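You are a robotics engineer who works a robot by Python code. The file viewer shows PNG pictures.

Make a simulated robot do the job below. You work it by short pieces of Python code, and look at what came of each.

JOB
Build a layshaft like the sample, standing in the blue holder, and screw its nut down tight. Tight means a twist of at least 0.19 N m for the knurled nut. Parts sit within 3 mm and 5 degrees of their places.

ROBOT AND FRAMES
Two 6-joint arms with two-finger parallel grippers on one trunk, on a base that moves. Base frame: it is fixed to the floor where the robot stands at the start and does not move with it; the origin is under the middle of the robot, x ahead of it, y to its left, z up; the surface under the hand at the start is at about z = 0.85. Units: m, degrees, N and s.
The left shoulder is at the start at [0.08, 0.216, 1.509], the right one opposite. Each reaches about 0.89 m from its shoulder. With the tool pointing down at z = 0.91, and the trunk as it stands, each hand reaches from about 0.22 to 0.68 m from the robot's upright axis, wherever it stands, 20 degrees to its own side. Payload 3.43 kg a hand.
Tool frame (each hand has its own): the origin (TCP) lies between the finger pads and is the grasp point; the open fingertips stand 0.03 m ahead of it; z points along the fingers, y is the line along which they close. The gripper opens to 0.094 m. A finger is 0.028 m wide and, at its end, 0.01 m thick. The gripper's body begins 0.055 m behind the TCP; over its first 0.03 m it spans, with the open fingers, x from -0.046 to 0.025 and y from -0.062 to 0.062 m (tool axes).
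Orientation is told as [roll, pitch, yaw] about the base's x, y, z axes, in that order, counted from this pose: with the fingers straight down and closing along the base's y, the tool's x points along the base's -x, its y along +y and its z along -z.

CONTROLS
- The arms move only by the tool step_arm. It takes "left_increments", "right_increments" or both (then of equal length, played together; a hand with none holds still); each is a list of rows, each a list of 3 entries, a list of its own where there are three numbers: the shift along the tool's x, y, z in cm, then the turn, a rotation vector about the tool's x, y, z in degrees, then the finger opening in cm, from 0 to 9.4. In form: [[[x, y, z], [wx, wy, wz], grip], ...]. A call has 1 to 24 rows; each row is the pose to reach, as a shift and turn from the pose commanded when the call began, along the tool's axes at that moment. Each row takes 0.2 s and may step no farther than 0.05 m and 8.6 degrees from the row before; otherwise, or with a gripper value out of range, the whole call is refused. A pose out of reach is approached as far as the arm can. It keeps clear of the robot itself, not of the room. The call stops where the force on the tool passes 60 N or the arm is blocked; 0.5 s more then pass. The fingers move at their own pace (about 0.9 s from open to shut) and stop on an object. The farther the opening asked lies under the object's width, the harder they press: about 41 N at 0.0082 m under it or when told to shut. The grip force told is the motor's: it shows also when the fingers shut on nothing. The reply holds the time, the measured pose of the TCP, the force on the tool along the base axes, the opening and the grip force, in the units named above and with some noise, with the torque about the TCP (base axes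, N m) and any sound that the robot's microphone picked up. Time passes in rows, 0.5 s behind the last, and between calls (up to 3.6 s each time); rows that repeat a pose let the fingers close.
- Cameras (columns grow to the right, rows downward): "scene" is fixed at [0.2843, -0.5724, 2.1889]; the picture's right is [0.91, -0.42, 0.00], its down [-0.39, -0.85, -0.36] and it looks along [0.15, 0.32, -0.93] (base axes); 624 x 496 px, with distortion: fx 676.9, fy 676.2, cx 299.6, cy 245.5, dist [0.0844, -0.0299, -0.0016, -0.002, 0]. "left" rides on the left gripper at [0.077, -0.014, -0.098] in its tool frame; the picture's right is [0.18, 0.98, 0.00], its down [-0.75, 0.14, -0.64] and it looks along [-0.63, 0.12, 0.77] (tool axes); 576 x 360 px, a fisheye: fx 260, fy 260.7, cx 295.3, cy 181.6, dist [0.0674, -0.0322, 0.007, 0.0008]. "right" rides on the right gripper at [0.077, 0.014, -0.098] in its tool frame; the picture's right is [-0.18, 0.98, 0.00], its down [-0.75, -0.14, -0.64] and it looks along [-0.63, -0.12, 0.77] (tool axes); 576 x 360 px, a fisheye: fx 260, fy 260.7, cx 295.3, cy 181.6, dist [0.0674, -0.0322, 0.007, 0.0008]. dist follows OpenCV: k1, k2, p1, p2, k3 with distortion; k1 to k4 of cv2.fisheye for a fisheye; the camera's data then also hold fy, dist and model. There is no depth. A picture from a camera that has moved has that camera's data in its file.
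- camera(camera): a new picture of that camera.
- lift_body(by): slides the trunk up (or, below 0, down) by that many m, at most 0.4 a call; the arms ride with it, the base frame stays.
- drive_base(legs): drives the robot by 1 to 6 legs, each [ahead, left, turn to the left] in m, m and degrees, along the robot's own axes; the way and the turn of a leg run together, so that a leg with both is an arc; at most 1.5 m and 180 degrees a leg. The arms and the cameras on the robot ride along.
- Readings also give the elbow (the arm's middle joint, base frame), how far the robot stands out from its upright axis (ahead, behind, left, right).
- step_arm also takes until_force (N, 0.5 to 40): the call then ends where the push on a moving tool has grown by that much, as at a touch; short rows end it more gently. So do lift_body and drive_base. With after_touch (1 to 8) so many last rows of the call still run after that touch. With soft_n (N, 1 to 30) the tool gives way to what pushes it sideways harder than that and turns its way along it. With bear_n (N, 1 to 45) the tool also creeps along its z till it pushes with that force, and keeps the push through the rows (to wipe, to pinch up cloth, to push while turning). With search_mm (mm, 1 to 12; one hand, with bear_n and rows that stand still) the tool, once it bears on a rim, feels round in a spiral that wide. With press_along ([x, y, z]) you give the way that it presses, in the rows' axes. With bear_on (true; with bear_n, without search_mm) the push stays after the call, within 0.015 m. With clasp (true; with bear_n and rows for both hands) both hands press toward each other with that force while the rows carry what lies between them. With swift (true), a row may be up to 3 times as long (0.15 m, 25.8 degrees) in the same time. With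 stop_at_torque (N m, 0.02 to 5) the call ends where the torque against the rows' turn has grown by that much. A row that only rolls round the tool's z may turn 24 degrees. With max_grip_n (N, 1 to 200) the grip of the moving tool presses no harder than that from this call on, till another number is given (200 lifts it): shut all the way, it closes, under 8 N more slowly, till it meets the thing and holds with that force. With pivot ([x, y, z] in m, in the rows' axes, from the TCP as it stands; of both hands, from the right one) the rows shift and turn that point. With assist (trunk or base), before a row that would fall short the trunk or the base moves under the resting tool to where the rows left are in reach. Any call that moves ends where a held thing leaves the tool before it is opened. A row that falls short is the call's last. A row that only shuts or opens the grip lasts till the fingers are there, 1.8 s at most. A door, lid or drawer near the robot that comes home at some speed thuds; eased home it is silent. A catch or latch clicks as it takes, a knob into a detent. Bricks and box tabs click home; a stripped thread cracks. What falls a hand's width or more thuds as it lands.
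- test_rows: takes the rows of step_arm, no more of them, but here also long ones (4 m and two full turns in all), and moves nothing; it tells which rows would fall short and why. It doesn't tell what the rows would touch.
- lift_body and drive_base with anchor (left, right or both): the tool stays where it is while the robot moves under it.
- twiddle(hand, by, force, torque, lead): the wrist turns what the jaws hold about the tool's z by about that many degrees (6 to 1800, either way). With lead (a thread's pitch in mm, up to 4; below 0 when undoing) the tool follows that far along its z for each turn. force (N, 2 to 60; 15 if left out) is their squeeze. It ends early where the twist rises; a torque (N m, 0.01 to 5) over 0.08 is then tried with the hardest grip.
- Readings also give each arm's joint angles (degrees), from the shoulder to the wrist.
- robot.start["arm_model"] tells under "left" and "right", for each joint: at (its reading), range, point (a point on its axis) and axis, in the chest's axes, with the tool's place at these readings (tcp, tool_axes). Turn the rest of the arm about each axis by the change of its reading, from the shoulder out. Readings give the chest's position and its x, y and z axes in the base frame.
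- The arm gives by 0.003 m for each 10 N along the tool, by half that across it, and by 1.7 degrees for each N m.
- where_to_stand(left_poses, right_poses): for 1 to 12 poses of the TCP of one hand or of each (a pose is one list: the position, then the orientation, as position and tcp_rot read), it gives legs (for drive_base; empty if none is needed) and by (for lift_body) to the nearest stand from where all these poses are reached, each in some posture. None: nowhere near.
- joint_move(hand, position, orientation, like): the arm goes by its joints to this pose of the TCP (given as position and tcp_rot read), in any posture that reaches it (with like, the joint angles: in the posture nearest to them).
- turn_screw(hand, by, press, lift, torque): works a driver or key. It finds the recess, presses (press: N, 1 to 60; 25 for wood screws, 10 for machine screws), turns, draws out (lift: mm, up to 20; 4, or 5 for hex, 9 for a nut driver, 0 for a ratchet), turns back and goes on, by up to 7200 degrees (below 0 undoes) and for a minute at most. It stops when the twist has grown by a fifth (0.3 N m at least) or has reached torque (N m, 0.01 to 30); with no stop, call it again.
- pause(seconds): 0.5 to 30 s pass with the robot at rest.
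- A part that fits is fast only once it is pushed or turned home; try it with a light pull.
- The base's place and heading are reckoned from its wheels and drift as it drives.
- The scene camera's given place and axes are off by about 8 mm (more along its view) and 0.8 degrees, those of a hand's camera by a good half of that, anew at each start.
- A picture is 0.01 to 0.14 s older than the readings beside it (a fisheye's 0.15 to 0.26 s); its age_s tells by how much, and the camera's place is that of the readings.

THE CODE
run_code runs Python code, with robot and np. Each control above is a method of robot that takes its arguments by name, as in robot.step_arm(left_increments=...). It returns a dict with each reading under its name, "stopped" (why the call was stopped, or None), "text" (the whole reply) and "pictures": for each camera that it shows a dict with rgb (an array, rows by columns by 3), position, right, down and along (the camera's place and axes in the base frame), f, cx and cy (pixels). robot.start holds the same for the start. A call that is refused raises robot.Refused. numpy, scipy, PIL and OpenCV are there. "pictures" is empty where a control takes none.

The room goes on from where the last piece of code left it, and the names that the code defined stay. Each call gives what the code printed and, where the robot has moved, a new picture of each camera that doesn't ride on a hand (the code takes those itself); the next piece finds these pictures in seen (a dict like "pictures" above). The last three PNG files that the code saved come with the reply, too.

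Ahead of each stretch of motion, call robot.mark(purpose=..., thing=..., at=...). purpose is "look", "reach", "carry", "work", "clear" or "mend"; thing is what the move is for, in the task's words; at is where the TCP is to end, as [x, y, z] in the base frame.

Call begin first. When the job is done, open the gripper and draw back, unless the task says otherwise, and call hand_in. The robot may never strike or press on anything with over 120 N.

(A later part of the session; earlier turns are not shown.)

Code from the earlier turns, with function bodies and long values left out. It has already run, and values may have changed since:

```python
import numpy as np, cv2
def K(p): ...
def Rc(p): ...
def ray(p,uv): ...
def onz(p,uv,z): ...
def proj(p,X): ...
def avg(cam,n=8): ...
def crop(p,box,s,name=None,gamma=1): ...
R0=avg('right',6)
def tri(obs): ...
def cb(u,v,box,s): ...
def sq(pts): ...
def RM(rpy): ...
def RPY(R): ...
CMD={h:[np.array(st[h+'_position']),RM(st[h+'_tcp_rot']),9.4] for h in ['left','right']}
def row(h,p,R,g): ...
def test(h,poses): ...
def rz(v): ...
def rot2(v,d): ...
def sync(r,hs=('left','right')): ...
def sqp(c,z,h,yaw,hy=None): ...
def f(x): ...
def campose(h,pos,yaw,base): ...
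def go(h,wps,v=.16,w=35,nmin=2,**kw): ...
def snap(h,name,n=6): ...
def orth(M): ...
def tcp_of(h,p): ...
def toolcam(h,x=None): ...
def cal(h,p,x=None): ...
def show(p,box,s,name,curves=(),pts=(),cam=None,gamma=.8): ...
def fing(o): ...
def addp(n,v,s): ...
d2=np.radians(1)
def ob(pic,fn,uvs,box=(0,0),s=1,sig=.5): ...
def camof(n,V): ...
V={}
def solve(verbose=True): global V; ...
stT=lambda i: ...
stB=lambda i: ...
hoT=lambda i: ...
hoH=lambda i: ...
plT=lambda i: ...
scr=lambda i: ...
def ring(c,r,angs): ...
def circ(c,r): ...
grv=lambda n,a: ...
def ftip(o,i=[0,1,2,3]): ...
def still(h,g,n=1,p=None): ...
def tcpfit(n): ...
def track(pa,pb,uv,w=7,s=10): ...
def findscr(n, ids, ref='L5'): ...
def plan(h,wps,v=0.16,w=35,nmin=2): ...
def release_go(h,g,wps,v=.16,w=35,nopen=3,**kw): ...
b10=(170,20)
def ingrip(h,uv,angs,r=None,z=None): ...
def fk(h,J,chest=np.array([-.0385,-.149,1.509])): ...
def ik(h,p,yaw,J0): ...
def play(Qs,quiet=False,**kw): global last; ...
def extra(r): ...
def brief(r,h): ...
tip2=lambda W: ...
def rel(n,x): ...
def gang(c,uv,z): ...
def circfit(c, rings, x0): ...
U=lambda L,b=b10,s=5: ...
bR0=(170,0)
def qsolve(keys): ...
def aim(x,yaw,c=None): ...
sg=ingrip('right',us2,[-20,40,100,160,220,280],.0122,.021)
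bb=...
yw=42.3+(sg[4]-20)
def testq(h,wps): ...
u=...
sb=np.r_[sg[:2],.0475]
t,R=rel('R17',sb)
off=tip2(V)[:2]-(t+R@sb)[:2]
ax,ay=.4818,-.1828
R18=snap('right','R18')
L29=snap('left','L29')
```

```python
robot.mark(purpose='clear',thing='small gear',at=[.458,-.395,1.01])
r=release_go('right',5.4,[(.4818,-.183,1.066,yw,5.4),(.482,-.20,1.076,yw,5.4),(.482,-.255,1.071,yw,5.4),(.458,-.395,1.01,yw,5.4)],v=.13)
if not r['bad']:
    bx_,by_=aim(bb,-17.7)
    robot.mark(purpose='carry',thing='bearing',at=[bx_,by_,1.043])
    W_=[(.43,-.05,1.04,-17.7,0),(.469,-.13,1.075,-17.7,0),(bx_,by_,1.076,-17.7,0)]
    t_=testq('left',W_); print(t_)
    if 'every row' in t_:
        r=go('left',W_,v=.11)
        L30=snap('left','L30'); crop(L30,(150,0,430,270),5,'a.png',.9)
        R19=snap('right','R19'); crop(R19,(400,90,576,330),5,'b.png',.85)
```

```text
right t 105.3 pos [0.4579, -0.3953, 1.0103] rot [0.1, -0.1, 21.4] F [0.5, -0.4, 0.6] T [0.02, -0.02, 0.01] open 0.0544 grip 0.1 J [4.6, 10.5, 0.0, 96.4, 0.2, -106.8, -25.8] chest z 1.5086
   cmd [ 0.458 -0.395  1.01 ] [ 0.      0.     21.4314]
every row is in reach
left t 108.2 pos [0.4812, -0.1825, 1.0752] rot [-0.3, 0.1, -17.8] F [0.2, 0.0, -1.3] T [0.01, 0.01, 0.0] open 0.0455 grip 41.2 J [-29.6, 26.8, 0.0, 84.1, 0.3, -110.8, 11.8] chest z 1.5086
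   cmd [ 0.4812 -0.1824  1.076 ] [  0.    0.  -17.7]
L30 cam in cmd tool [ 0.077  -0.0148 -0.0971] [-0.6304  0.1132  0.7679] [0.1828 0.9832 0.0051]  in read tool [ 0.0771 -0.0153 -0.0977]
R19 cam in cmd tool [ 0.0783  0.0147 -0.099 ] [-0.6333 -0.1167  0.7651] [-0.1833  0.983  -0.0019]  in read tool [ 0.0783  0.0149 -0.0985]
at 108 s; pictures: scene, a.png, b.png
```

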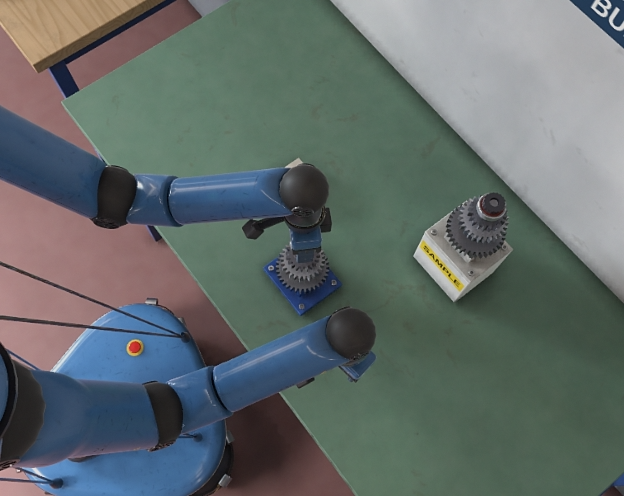

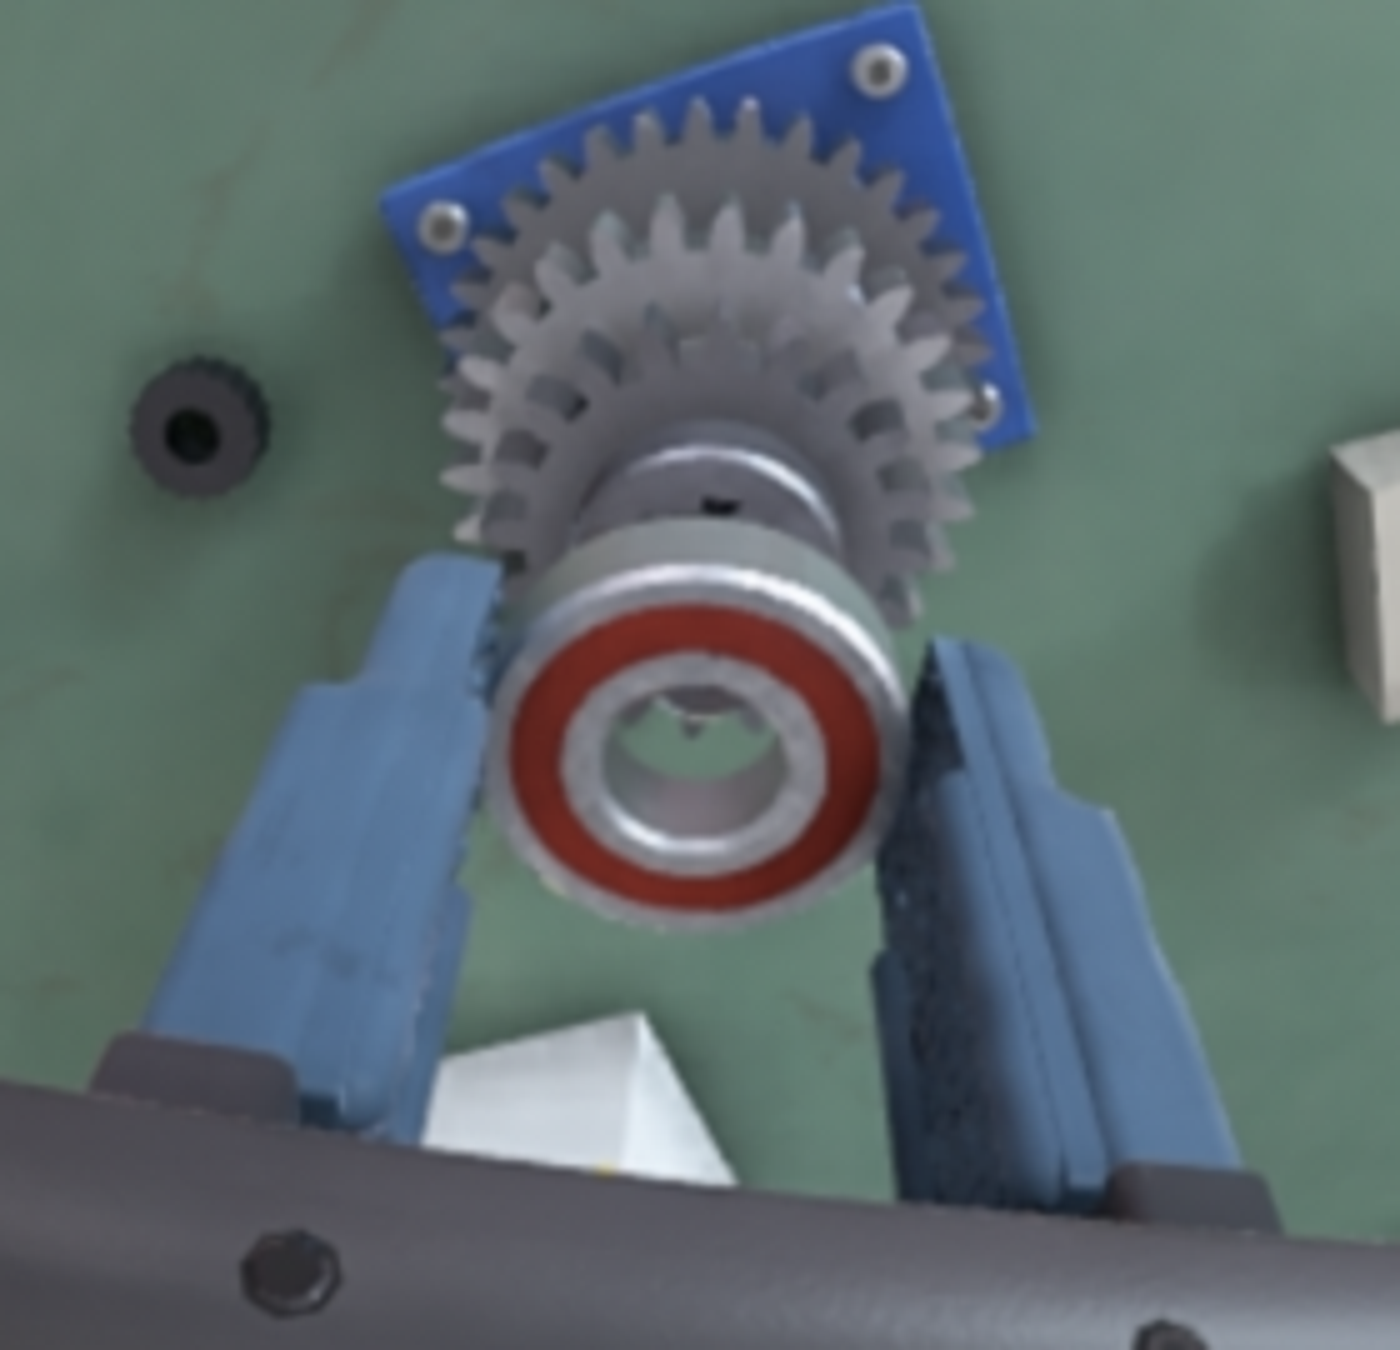

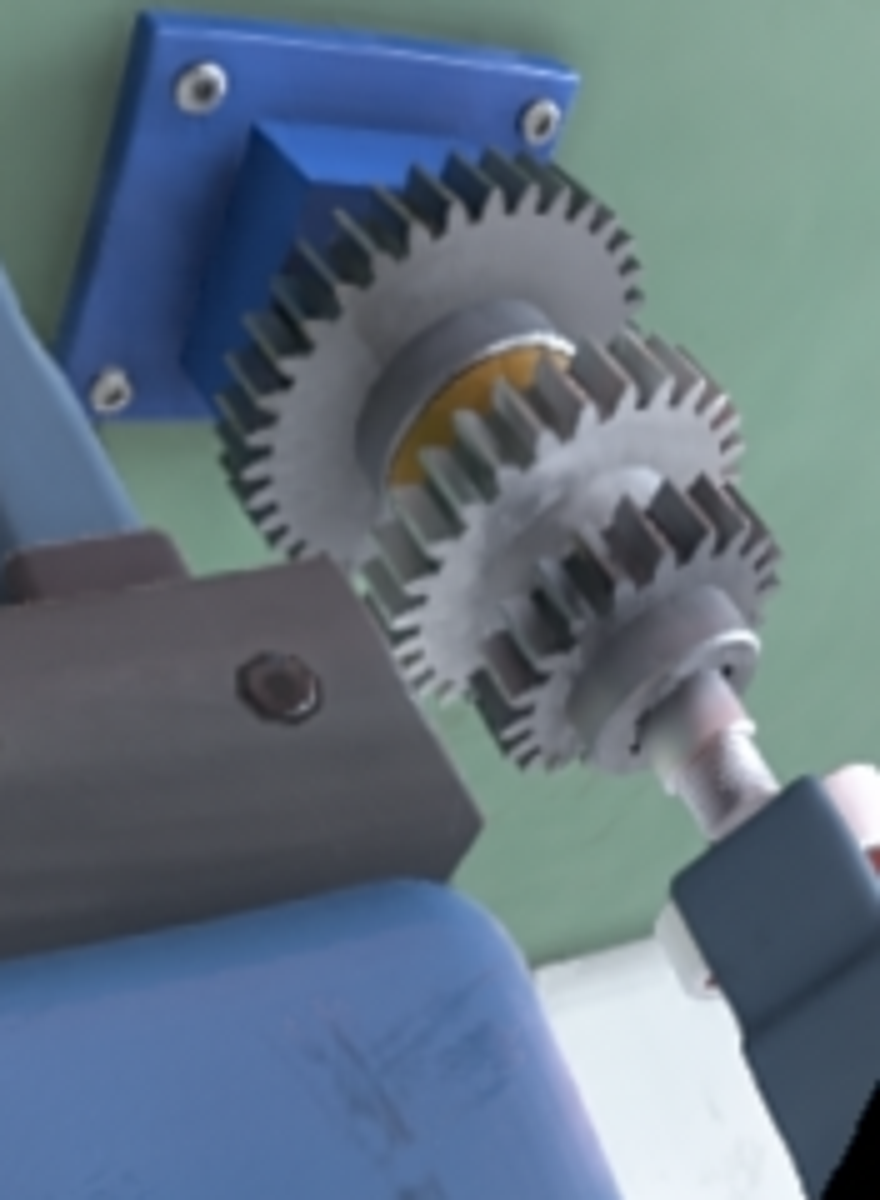

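```python
ob('L30',scr([0,1]),[(442,228),(879,71)],(150,0),5,.25); ob('L30',lambda W:W['nut'],[(192,436)],(150,0),5,.3); ob('L30',stT([0]),[(1373,487)],(150,0),5,.6)
ob('R19',scr([0,1,3]),[(203,90),(541,123),(112,393)],(400,90),5,.3); ob('R19',hoT([0]),[(310,183)],(400,90),5,.5)
qsolve(['tip2'])
b3=np.r_[bb[:2],.032]
t,R=rel('L30',b3); off=tip2(V)[:2]-(t+R@b3)[:2]; print(off)
if np.linalg.norm(off)<.003:
    CMD['left'][0]=t.copy(); ax,ay=t[:2]+off
    r=go('left',[(ax,ay,t[2]-.006,-17.7,0),(ax,ay,1.037,-17.7,0)],v=.014,until_force=12)
    L31=snap('left','L31'); crop(L31,(150,0,430,270),5,'a.png',.9)
    R20=snap('right','R20'); crop(R20,(400,90,576,330),5,'b.png',.85)
```

```text
tip2 [ 0.4815 -0.1826  1.035 ] +- [0.0006 0.0002 0.01  ]
.. , ('R17', 0.18), ('R17', 0.3), ('R18', 0.06), ('R18', 0.09), ('R18', 0.07), ('L30', 0.09), ('L30', 0.04), ('L30', 0.48), ('R19', 0.21), ('R19', 0.54)]
L30 tcp [ 0.4811 -0.1832  1.0753] [ -0.3405   0.034  -17.8051] tip in tool [-0.0002  0.0008  0.039 ] part world [ 0.4815 -0.1836  1.0433] tip [ 0.4815 -0.1826  1.0363] holder [ 0.4812 -0.1829]
[-0.      0.0009]
left t 111.3 pos [0.481, -0.1821, 1.043] rot [-0.2, -0.1, -17.7] F [0.5, -0.3, 8.2] T [0.12, 0.04, -0.02] open 0.0455 grip 41.2 J [-29.5, 25.8, 0.0, 79.7, 0.2, -105.5, 11.6] chest z 1.5101
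   cmd [ 0.4811 -0.1822  1.037 ] [  0.    0.  -17.7]
L31 cam in cmd tool [ 0.0764 -0.0142 -0.1044] [-0.6329  0.1147  0.7657] [0.1836 0.983  0.0044]  in read tool [ 0.0761 -0.0146 -0.0985]
R20 cam in cmd tool [ 0.0798  0.0149 -0.0996] [-0.6335 -0.119   0.7646] [-0.1859  0.9825 -0.0011]  in read tool [ 0.0773  0.0155 -0.0985]
at 111 s; pictures: scene, a.png, b.png
```

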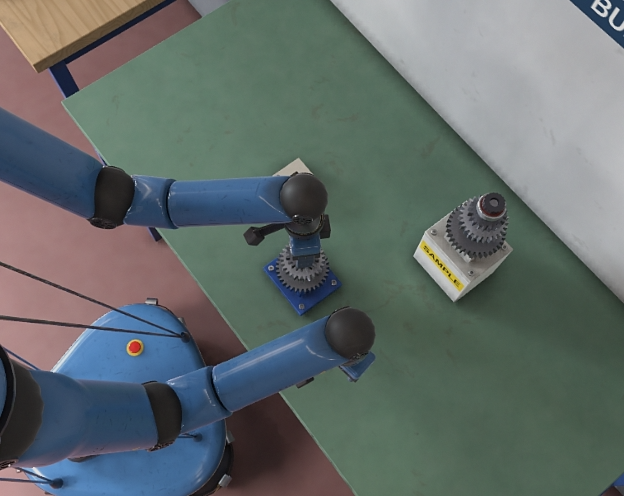

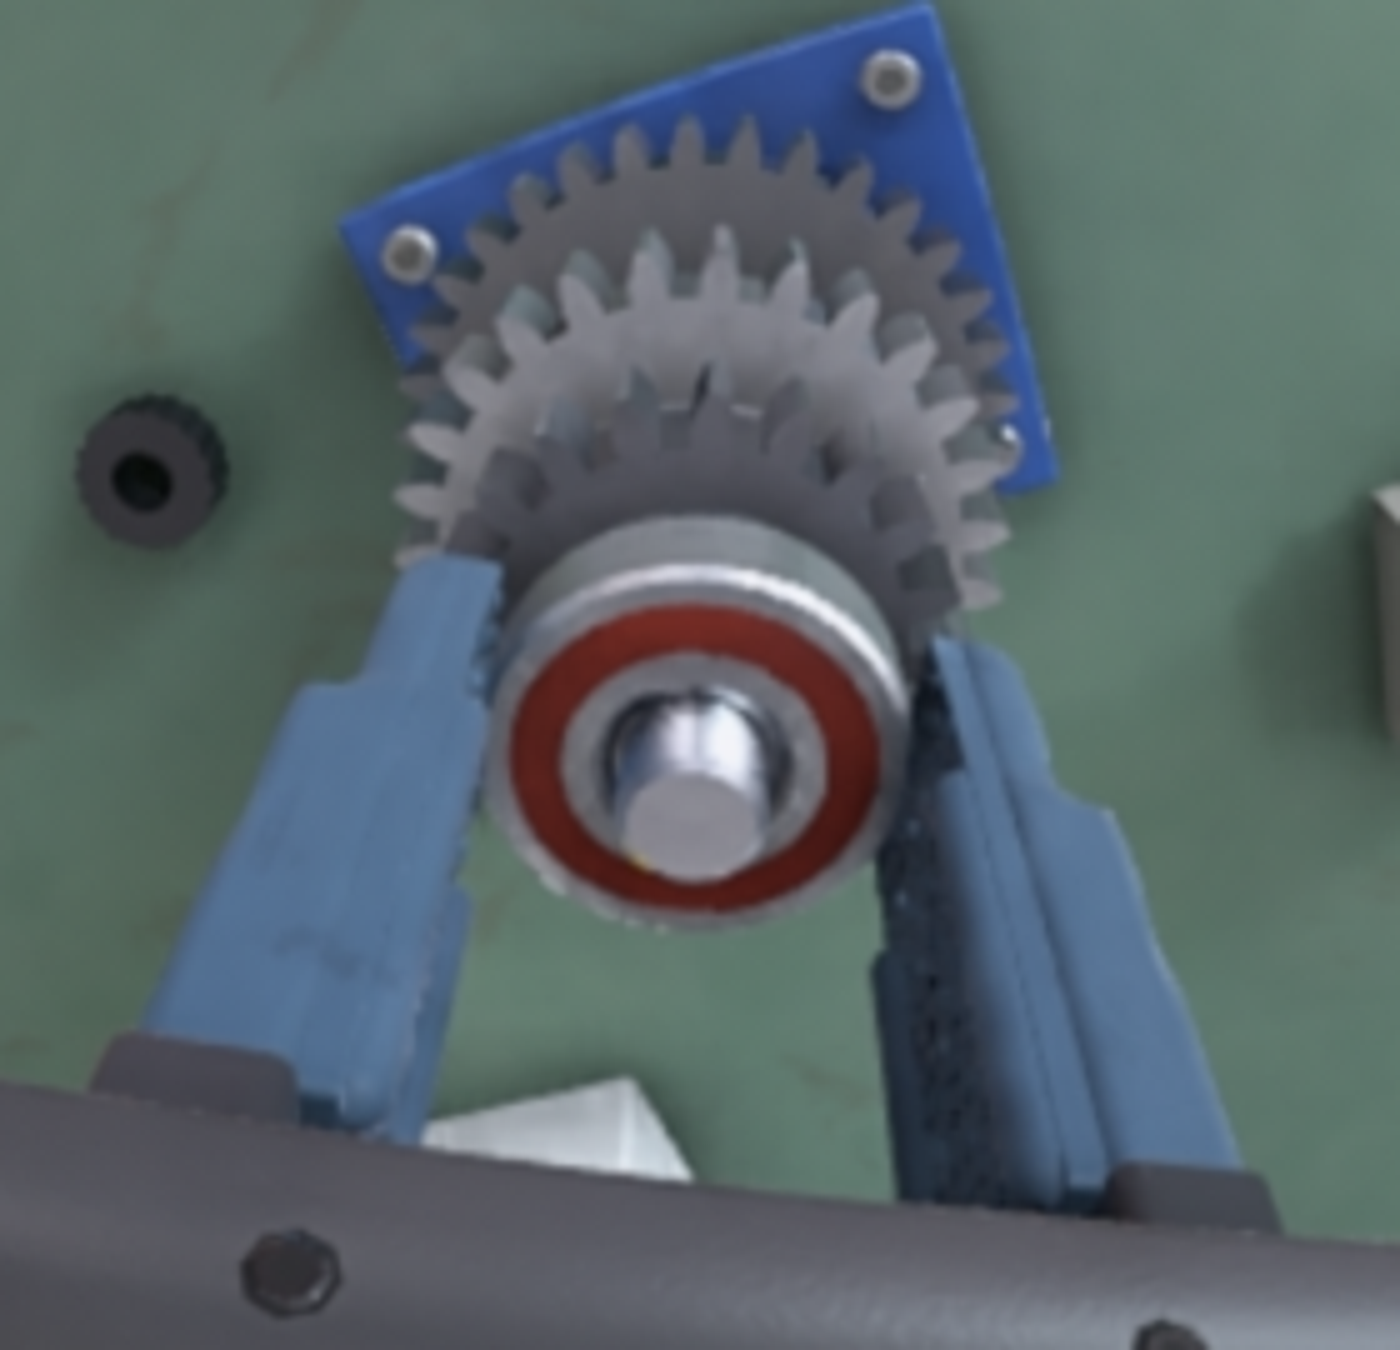

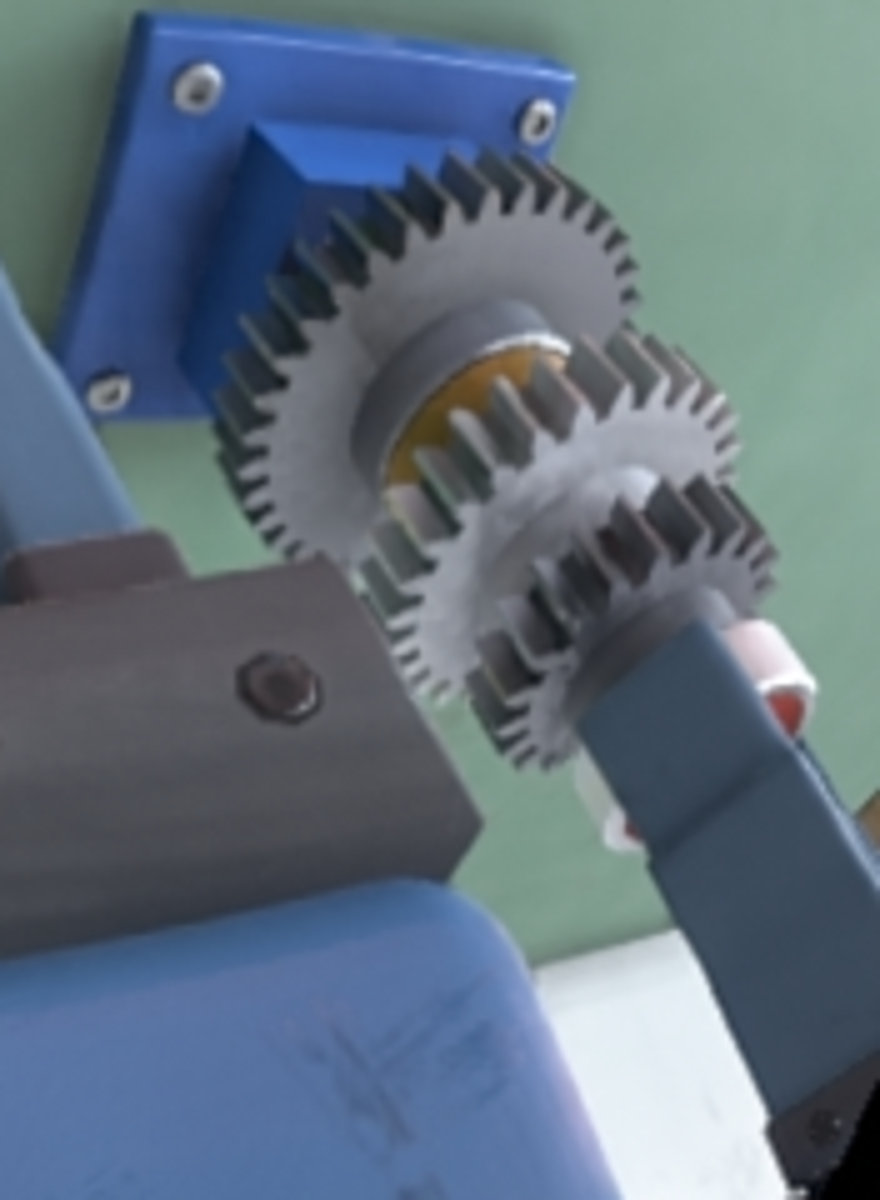

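```python
robot.mark(purpose='clear',thing='bearing',at=[.444,.03,1.02])
Q0=np.vstack([still('left',6.2,1,[ax,ay,1.040]),still('left',6.2,2,[ax,ay,1.0425])])
sv=[CMD['left'][0].copy(),CMD['left'][1].copy(),0]
CMD['left'][0]=np.array([ax,ay,1.0425]); CMD['left'][2]=6.2
Q1=plan('left',[(ax,ay,1.066,-17.7,6.2),(ax,ay+.017,1.077,-17.7,6.2),(.474,-.11,1.072,-17.7,6.2),(.444,.03,1.02,-17.7,6.2)],v=.13)
CMD['left']=sv
r=play({'left':np.vstack([Q0,Q1])})
if not r['bad']:
    nx,ny=V['nut'][:2]
    robot.mark(purpose='reach',thing='knurled nut',at=[nx,ny,.883])
    r=go('right',[(.484,-.34,.95,21.4,5.2),(nx,ny,.912,21.4,5.0)],v=.13)
    R21=snap('right','R21'); show(R21,(170,20,420,260),5,'b.png',[circ(V['nut'],.017)],cam=camof('R21',V),gamma=.7)
    L32=snap('left','L32'); crop(L32,(0,90,200,340),5,'l.png',.85)
```

```text
left t 114.5 pos [0.4437, 0.0302, 1.023] rot [-0.2, -0.1, -17.7] F [-0.6, -0.5, 0.2] T [-0.03, 0.0, 0.01] open 0.0616 grip 0.2 J [-5.1, 9.0, 0.0, 100.5, 0.2, -109.4, -12.7] chest z 1.5088
   cmd [0.444 0.03  1.02 ] [  0.    0.  -17.7]
right t 117.1 pos [0.4902, -0.3202, 0.9118] rot [0.1, -0.1, 21.8] F [0.3, -0.3, -0.5] T [0.02, -0.05, -0.01] open 0.0513 grip 0.1 J [-5.5, 16.0, 0.0, 71.1, 0.0, -87.1, -16.1] chest z 1.5088
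   cmd [ 0.4904 -0.3199  0.912 ] [ 0.   0.  21.4]
R21 cam in cmd tool [ 0.0782  0.014  -0.0993] [-0.632  -0.1123  0.7668] [-0.1772  0.9842 -0.0018]  in read tool [ 0.0776  0.0149 -0.0996]
L32 cam in cmd tool [ 0.0787 -0.0147 -0.101 ] [-0.6317  0.1151  0.7666] [0.1819 0.9834 0.0022]  in read tool [ 0.0784 -0.0148 -0.0979]
at 117 s; pictures: scene, b.png, l.png
```

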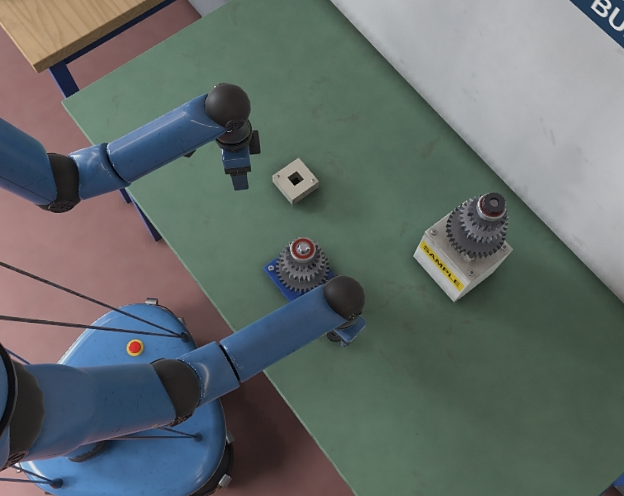

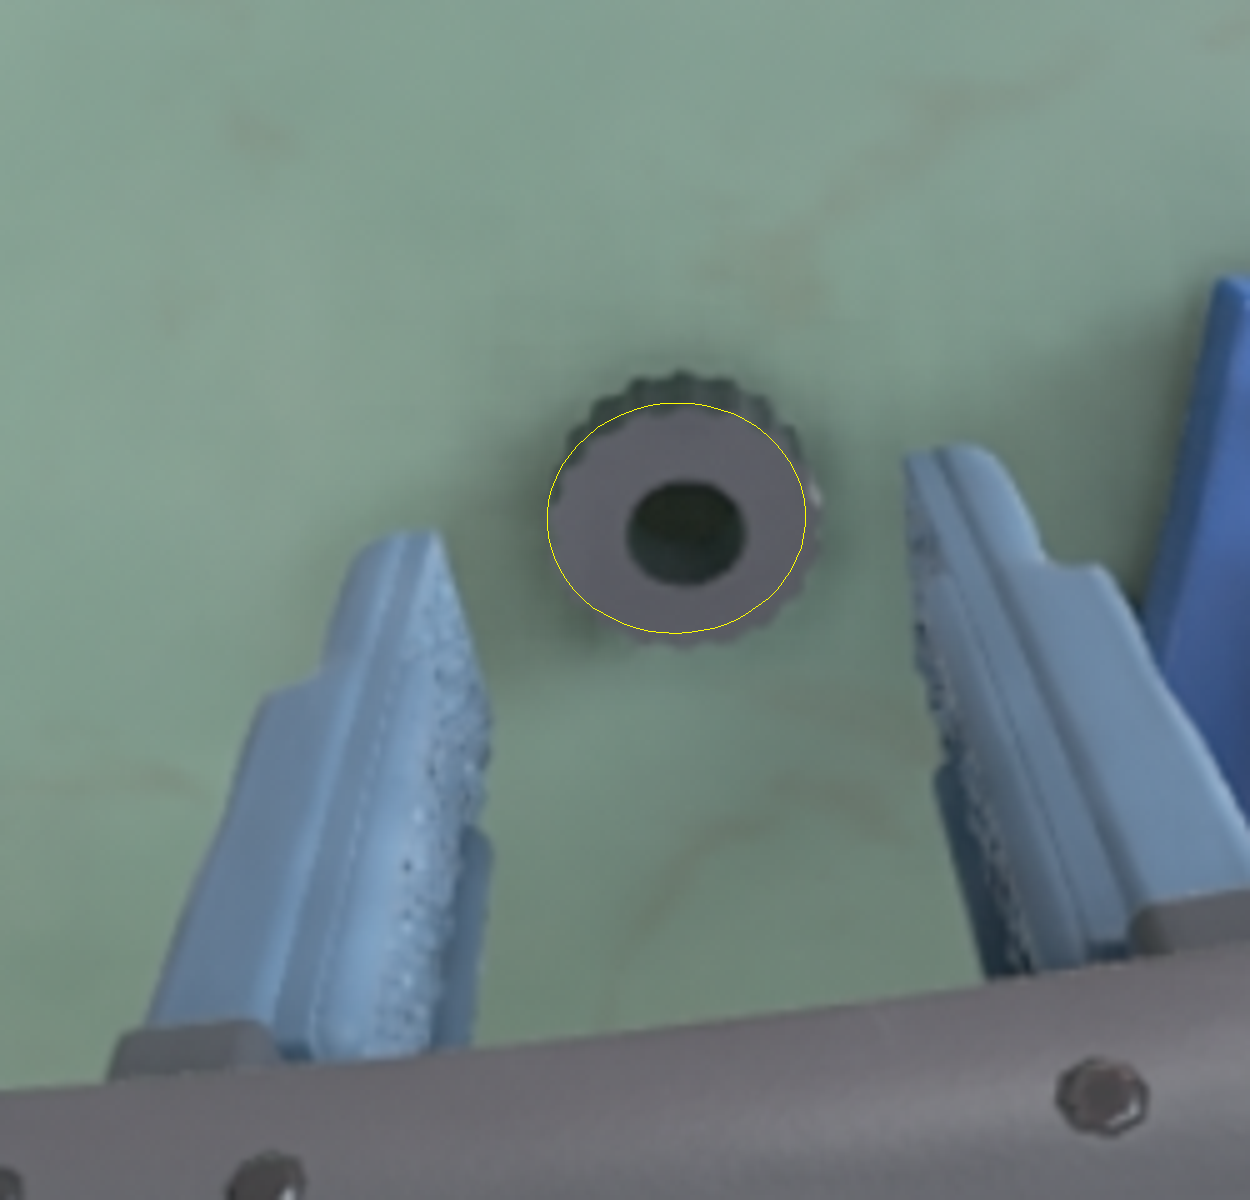

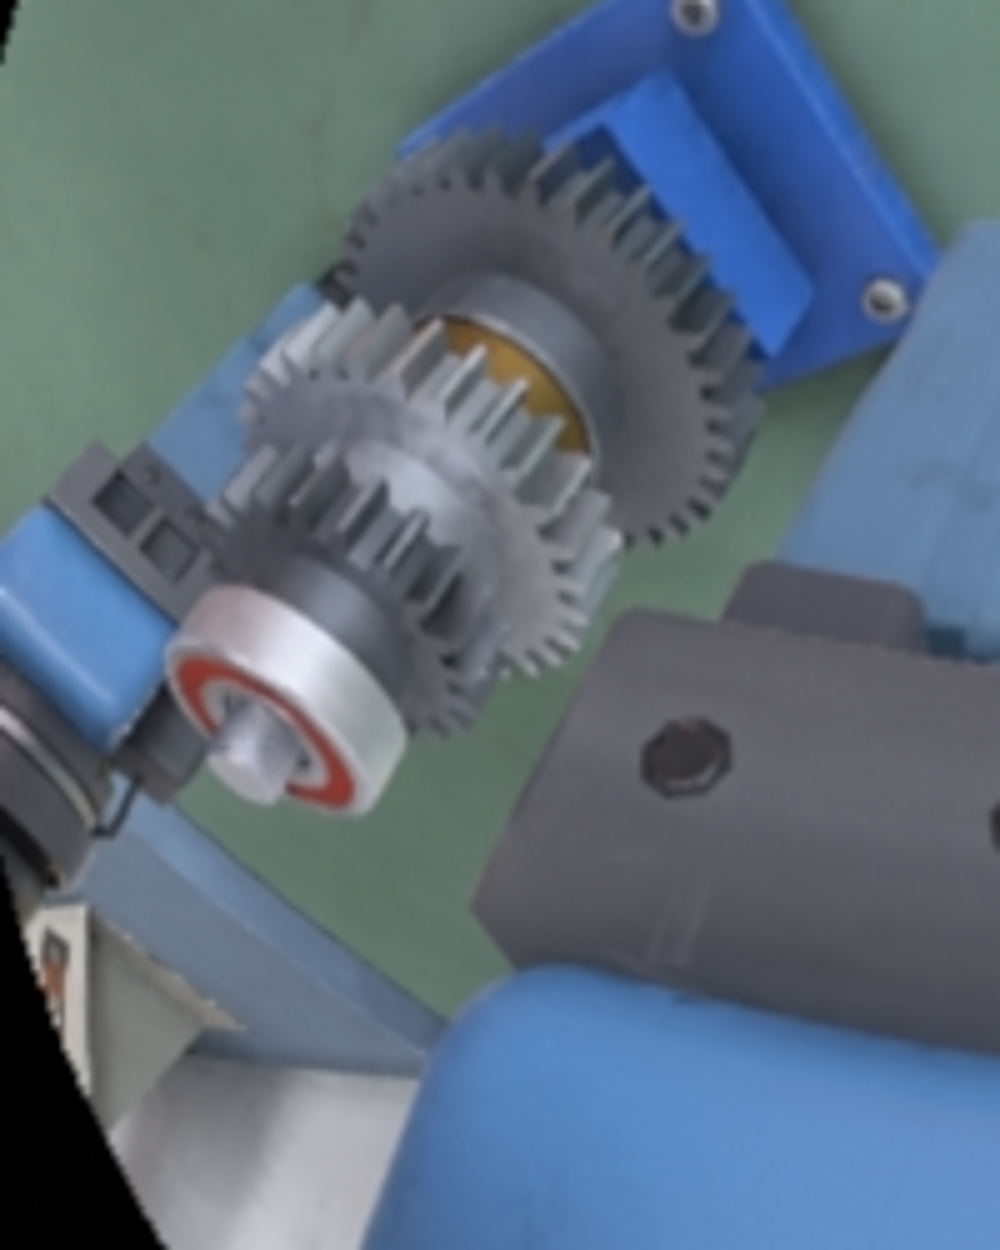

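```python
ob('R21',lambda W:W['nut'],[(686,535)],b10,5,.3); ob('R21',plT([0]),[(1243,290)],b10,5,1.0)
ob('L32',scr([1,2]),[(694,12),(884,299)],(0,90),5,.3); ob('L32',hoT([1]),[(607,108)],(0,90),5,.7)
qsolve(['nut','right','tip2'])
c=camof('R21',V)
nx_=circfit(c,[(U([(626,534),(746,534),(686,481),(686,586)]),lambda x:x[2],lambda x:x[3]),(U([(549,530),(824,530),(686,648),(684,408)]),lambda x:x[2],lambda x:x[4]),(U([(683,369)]),lambda x:.85,lambda x:x[4])],[.49,-.32,.863,.008,.018])
t,R=tcpfit('R21'); print(t,RPY(R))
if np.linalg.norm(nx_[:2]-t[:2])<.005:
    CMD['right'][0]=(t+CMD['right'][0])/2
    r=go('right',[(nx_[0],nx_[1],.897,21.4,5.0),(nx_[0],nx_[1],.8835,21.4,4.8)],v=.045)
    if abs(r['right_contact_force'][2])<4: r=play({'right':still('right',0,3)})
    R22=snap('right','R22'); crop(R22,(220,70,400,220),7,'b.png',.7)
```

```text
right [ 0.0009 -0.0056 -0.0049  0.0054  0.0023 -0.0008] +- [0.0006 0.0003 0.0009 0.0016 0.0021 0.0012]
tip2 [ 0.4814 -0.1826  1.035 ] +- [0.0006 0.0002 0.01  ]
nut [ 0.4901 -0.3193  0.8643] +- [0.0006 0.0004 0.0012]
.. , ('R18', 0.08), ('L30', 0.09), ('L30', 0.06), ('L30', 0.48), ('R19', 0.2), ('R19', 0.58), ('R21', 0.14), ('R21', 0.99), ('L32', 0.17), ('L32', 1.58)]
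[ 0.4905 -0.319   0.8634  0.0078  0.0179] [ 0.101   0.0017 -0.0949 -0.0078  0.1079  0.204  -0.1923 -0.1176 -0.002 ]
[ 0.4888 -0.3202  0.9131] [ 0.1815  0.0542 21.782 ]
right t 118.8 pos [0.4913, -0.3189, 0.8828] rot [0.1, 0.0, 21.8] F [-0.4, 0.2, 0.3] T [-0.02, -0.01, -0.02] open 0.0485 grip 0.1 J [-5.7, 17.6, 0.0, 63.3, 0.0, -81.0, -16.0] chest z 1.5088
   cmd [ 0.4905 -0.319   0.8835] [ 0.   0.  21.4]
right t 120.0 pos [0.4913, -0.3186, 0.8833] rot [0.0, 0.0, 21.8] F [0.1, 0.3, 2.8] T [-0.03, -0.03, 0.01] open 0.0342 grip 40.5 J [-5.8, 17.6, 0.0, 63.4, 0.0, -81.1, -15.9] chest z 1.5088
   cmd [ 0.4905 -0.319   0.8835] [ 0.   0.  21.4]
R22 cam in cmd tool [ 0.0754  0.0151 -0.0981] [-0.6292 -0.1133  0.7689] [-0.1773  0.9842  0.    ]  in read tool [ 0.0762  0.0155 -0.0983]
at 120 s; pictures: scene, b.png
```

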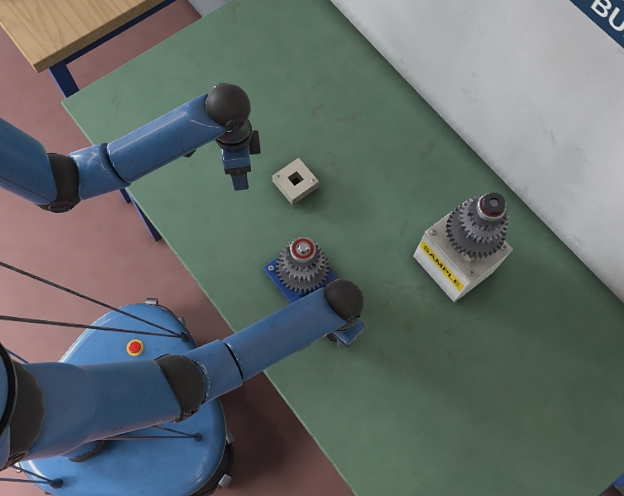

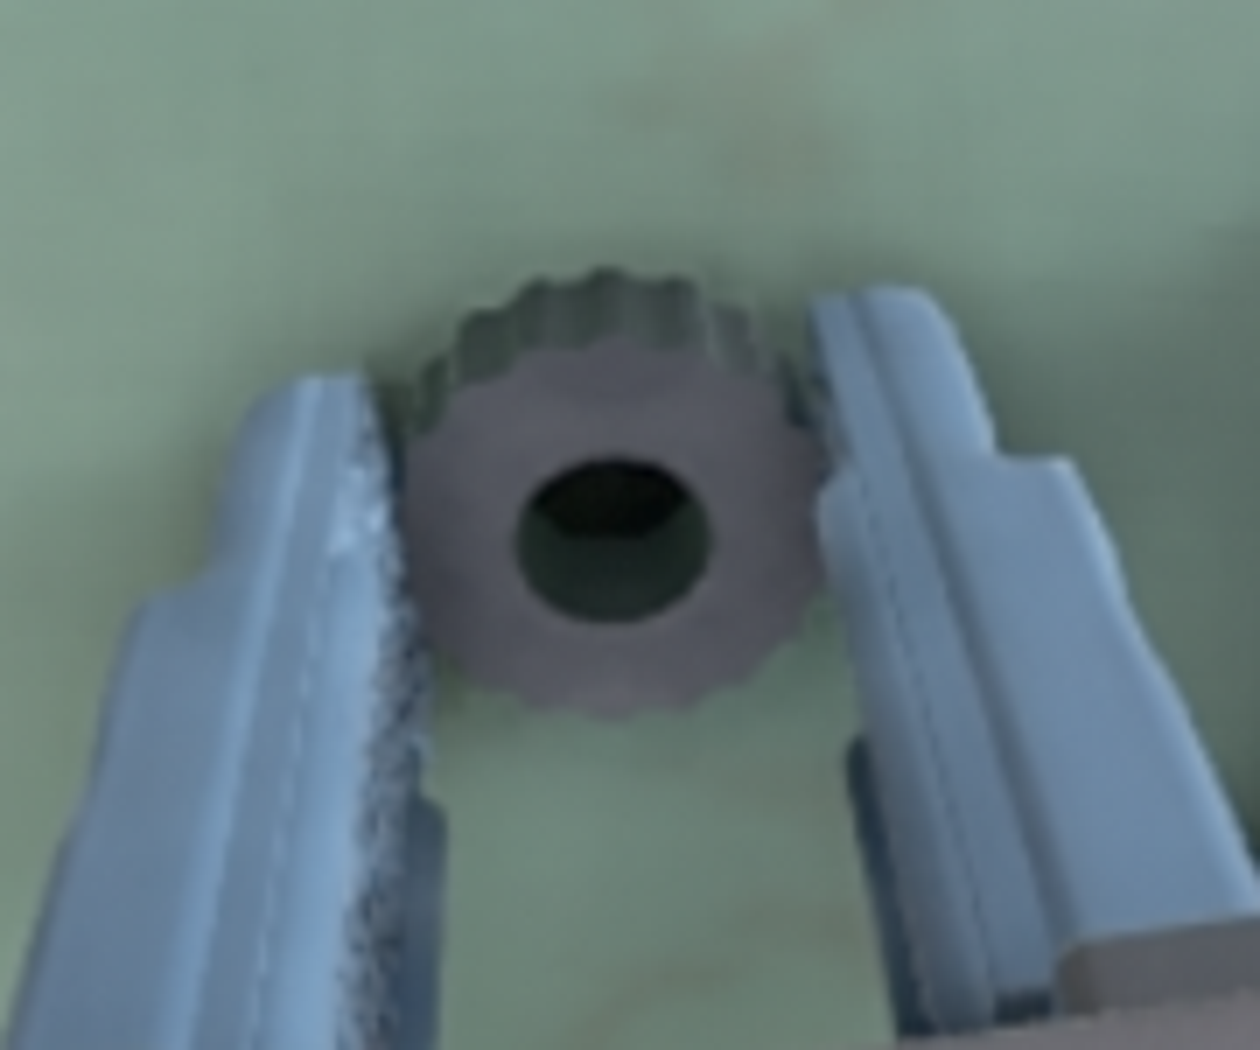

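```python
bN=(220,70)
nn=circfit(toolcam('right'),[(U([(515,541),(712,541),(614,456),(612,625)],bN,7),lambda x:x[2],lambda x:x[3]),(U([(400,530),(614,722),(614,333)],bN,7),lambda x:x[2],lambda x:x[4]),(U([(608,268)],bN,7),lambda x:.0332,lambda x:x[4]),(U([(608,541)],bN,7),lambda x:.0332,lambda x:x[3])],[0,0,.02,.008,.018])
ax,ay=aim(nn,21.7)
CMD['right'][0]=CMD['right'][0]+[.0006,.0003,0]
W_=[(.493,-.319,.93,21.4,0),(.501,-.295,1.04,21.4,0),(.496,-.23,1.077,21.4,0),(ax,ay,1.075,21.4,0)]
t_=testq('right',W_); print(t_)
if 'every row' in t_:
    robot.mark(purpose='carry',thing='knurled nut',at=[ax,ay,1.067])
    r=go('right',W_,v=.11)
    R23=snap('right','R23'); crop(R23,(170,0,450,270),5,'b.png',.8)
    L33=snap('left','L33'); crop(L33,(0,170,130,330),7,'l.png',.85)
    u,pr=findscr('R23',[0,1]); print(u,pr)
```

```text
[0.0005 0.0003 0.0205 0.0079 0.018 ] [ 0.245  -0.3673 -0.0452  0.1307 -0.631   0.1858  0.4063  0.0388  0.0368]
every row is in reach
right t 123.4 pos [0.4789, -0.1826, 1.075] rot [0.1, 0.2, 21.8] F [0.2, 0.3, -1.2] T [0.01, -0.04, 0.0] open 0.0342 grip 41.0 J [-22.3, 21.8, 0.0, 92.0, 0.1, -113.9, 0.7] chest z 1.5088
   cmd [ 0.482  -0.1827  1.075 ] [ 0.   0.  21.4]
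R23 cam in cmd tool [ 0.0808  0.0153 -0.099 ] [-0.6289 -0.1122  0.7693] [-0.1773  0.9842 -0.0014]  in read tool [ 0.0782  0.0147 -0.0987]
L33 cam in cmd tool [ 0.0787 -0.0146 -0.101 ] [-0.6316  0.1151  0.7667] [0.1819 0.9834 0.0023]  in read tool [ 0.0784 -0.0148 -0.0979]
[[256.1598  31.0297]
 [347.7306  30.0304]] [[254.362   32.8897]
 [345.8629  31.7635]]
at 123 s; pictures: scene, b.png, l.png
```

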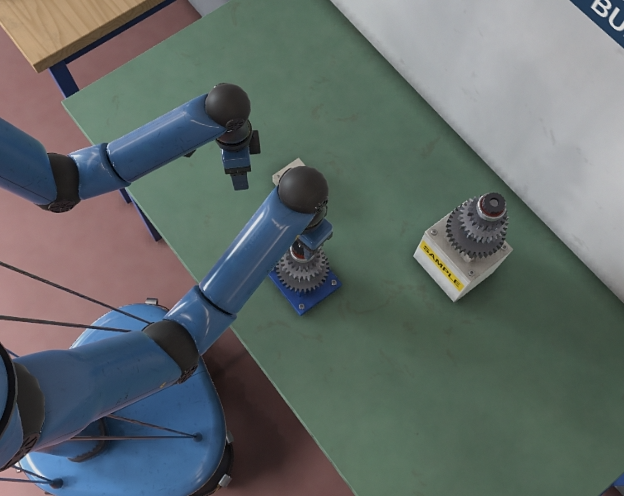

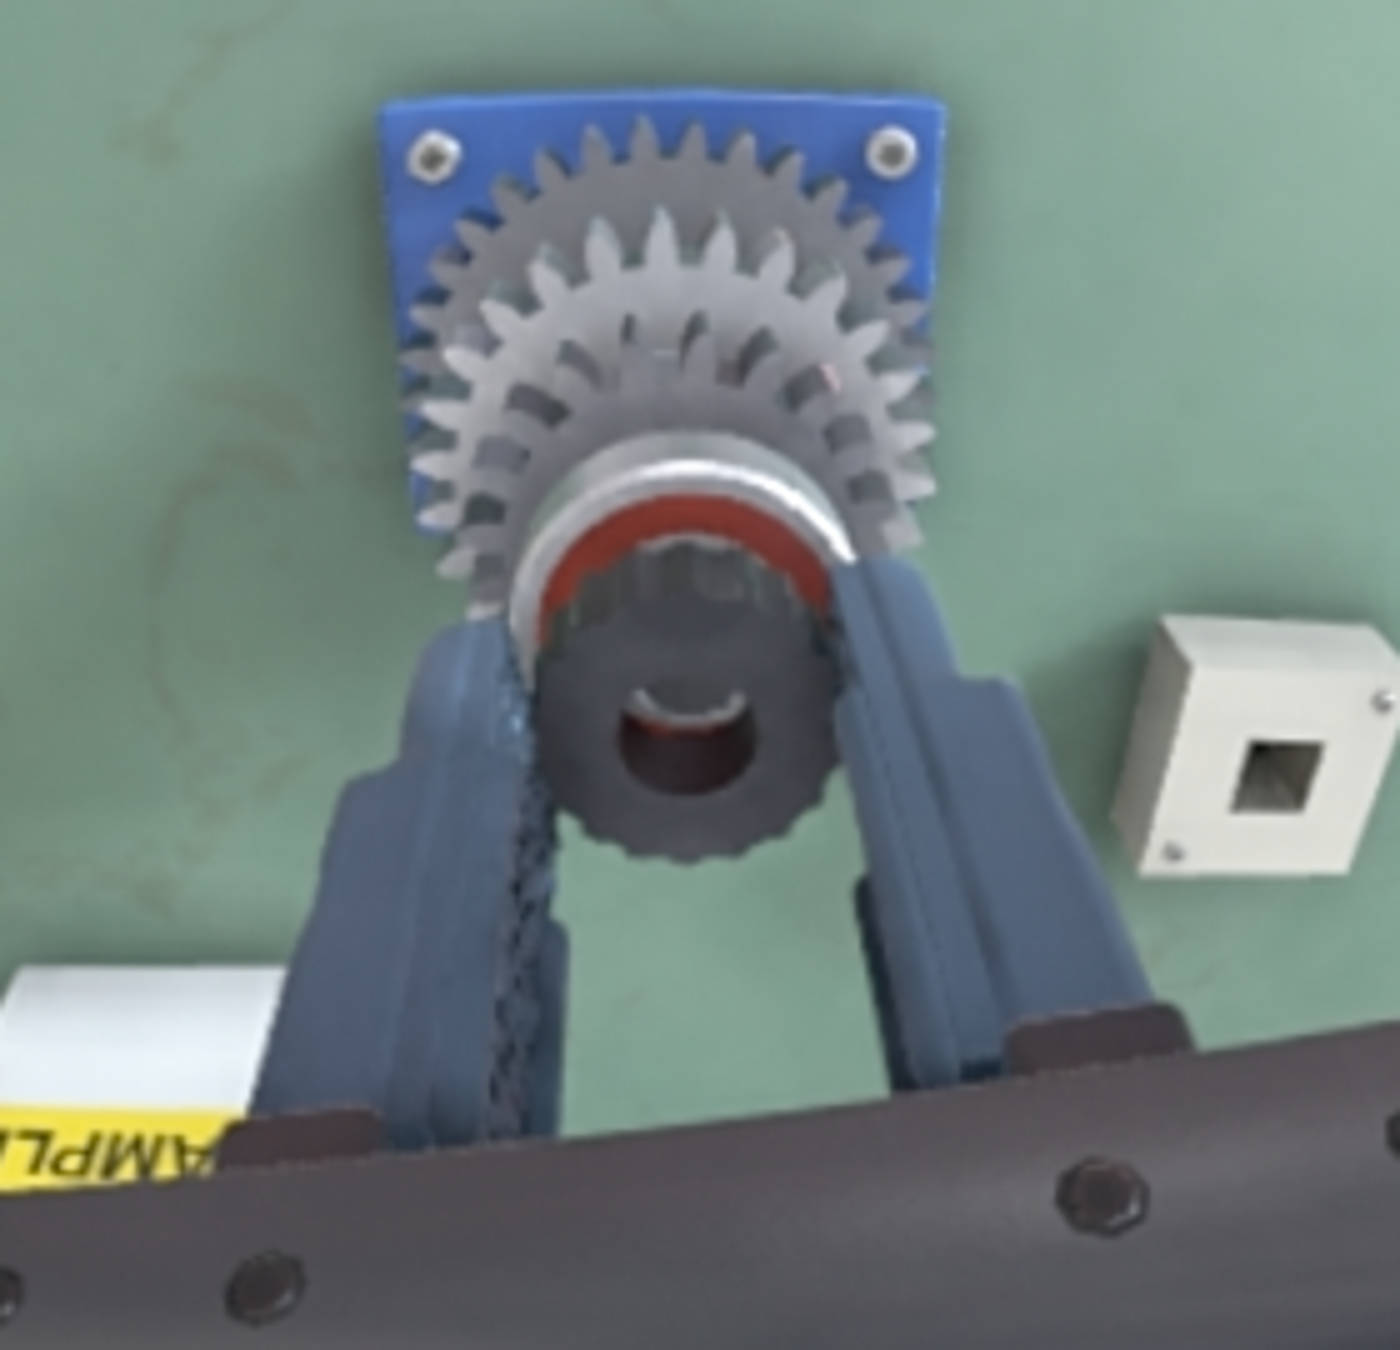

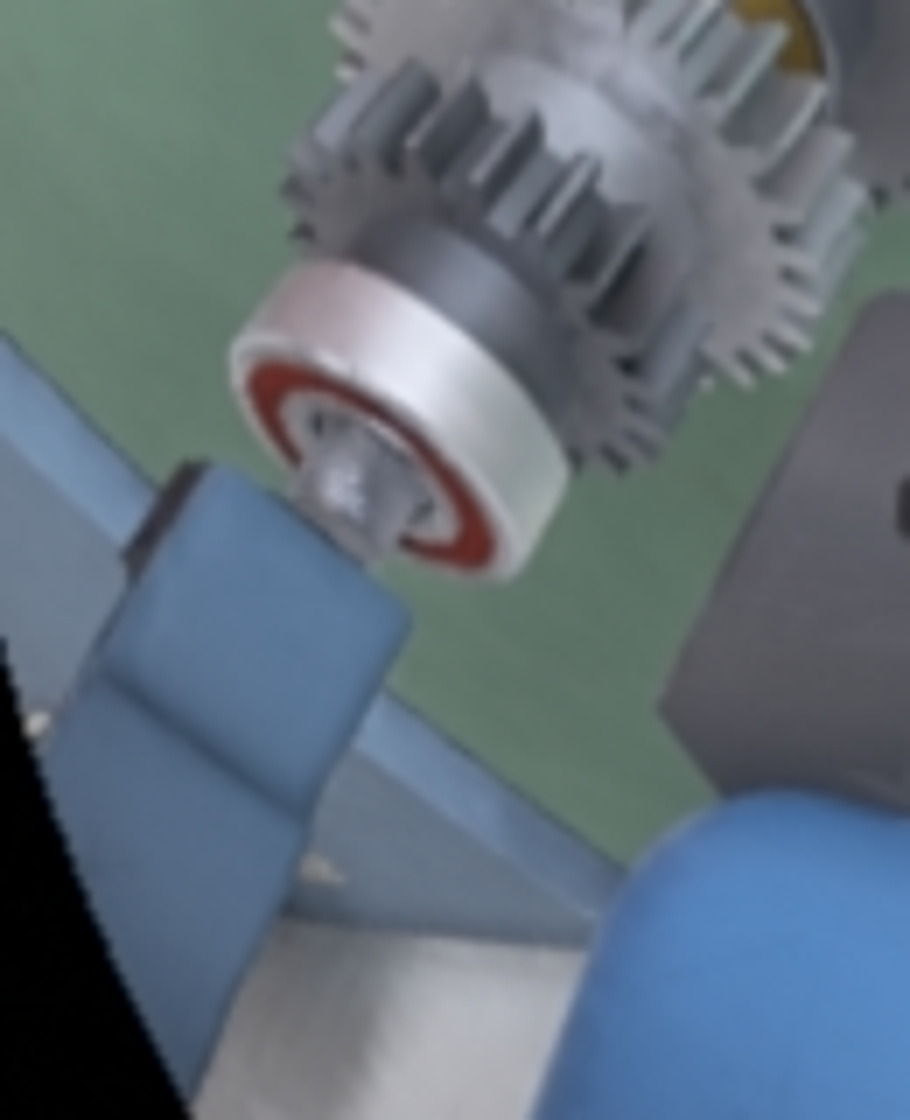

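```python
addp('R23',np.zeros(6),[.0012]*3+[.15*d2]*3)
ob('R23',scr([0,1]),u,sig=.25); ob('R23',stT([0,2,3]),[(1195,667),(1349,874),(1139,876)],bR0,5,.5); ob('R23',stB([0]),[(1162,614)],bR0,5,.5)
qsolve(['tip2'])
n3=np.r_[nn[:2],.0333]
t,R=rel('R23',n3); off=tip2(V)[:2]-(t+R@n3)[:2]; print(off)
q=circfit(toolcam('right'),[(U([(688,492),(540,625),(580,533),(800,533),(830,578)],bR0),lambda x:t[2]-1.0253,lambda x:.0199),(U([(688,533),(688,727)],bR0),lambda x:t[2]-1.0253,lambda x:.0142)],[0,0])
print(nn[:2])
```

```text
tip2 [ 0.4813 -0.1826  1.035 ] +- [0.0006 0.0002 0.01  ]
.. ), ('L30', 0.48), ('R19', 0.2), ('R19', 0.57), ('R21', 0.14), ('R21', 0.98), ('L32', 0.17), ('L32', 1.58), ('R23', 0.09), ('R23', 0.2), ('R23', 0.36)]
R23 tcp [ 0.4797 -0.1834  1.0756] [ 0.032   0.2025 21.7569] tip in tool [-0.002   0.0001  0.0392] part world [ 0.479  -0.1833  1.0423] tip [ 0.4813 -0.1826  1.0364] holder [ 0.4811 -0.1829]
[0.0023 0.0007]
[-0.0024  0.0006] [ 0.0026 -0.2114  0.205   0.0507 -0.1088  0.1592  0.2852]
[0.0005 0.0003]
at 123 s; pictures: none, as the robot has not moved
```

```python
CMD['right'][0]=t+[.0004,.0001,-.0003]; CMD['right'][1]=RM([.03,.1,21.7])
ax,ay=t[:2]+off
r=go('right',[(ax,ay,1.0725,21.7,0),(ax,ay,1.062,21.7,0)],v=.007,until_force=5)
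R24=snap('right','R24'); crop(R24,(220,60,400,200),7,'b.png',.7)
L34=snap('left','L34'); crop(L34,(0,170,130,330),7,'l.png',.85)
u,pr=findscr('R24',[0,1]); ob('R24',scr([0,1]),u,sig=.25); addp('R24',np.zeros(6),[.0012]*3+[.15*d2]*3)
u2=track(R23,R24,U([(1195,667),(1349,874),(1139,876)],bR0)); ob('R24',stT([0,2,3]),u2,sig=.5)
qsolve([]); rel('R24',n3)
```

```text
>> stopped in row 11 (right hand): the force on the tool changed by as much as was asked; the commanded pose now lies on the row's line, as far along as the tool got
right t 126.1 pos [0.4829, -0.1822, 1.0659] rot [0.0, 0.2, 21.8] F [0.1, 0.2, -2.4] T [-0.03, 0.02, -0.02] open 0.0347 grip 41.3 J [-22.2, 22.0, 0.0, 89.9, 0.0, -112.1, 0.6] chest z 1.5087
   cmd [ 0.482  -0.1827  1.0659] [ 0.   0.  21.7]
R24 cam in cmd tool [ 0.0769  0.0127 -0.0987] [-0.6289 -0.119   0.7684] [-0.1843  0.9829  0.0013]  in read tool [ 0.0782  0.0127 -0.0984]
L34 cam in cmd tool [ 0.0788 -0.0146 -0.101 ] [-0.6315  0.115   0.7668] [0.1819 0.9834 0.0023]  in read tool [ 0.0784 -0.0148 -0.098 ]
..  ('R19', 0.58), ('R21', 0.14), ('R21', 0.96), ('L32', 0.17), ('L32', 1.58), ('R23', 0.08), ('R23', 0.19), ('R23', 0.36), ('R24', 0.12), ('R24', 0.21)]
R24 tcp [ 0.4824 -0.1822  1.0662] [ 0.0804  0.2255 21.7954] tip in tool [ 0.001  -0.0001  0.0298] part world [ 0.4817 -0.1821  1.0329] tip [ 0.4814 -0.1827  1.0364] holder [ 0.4811 -0.1829]
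at 126 s; pictures: scene, b.png, l.png
```

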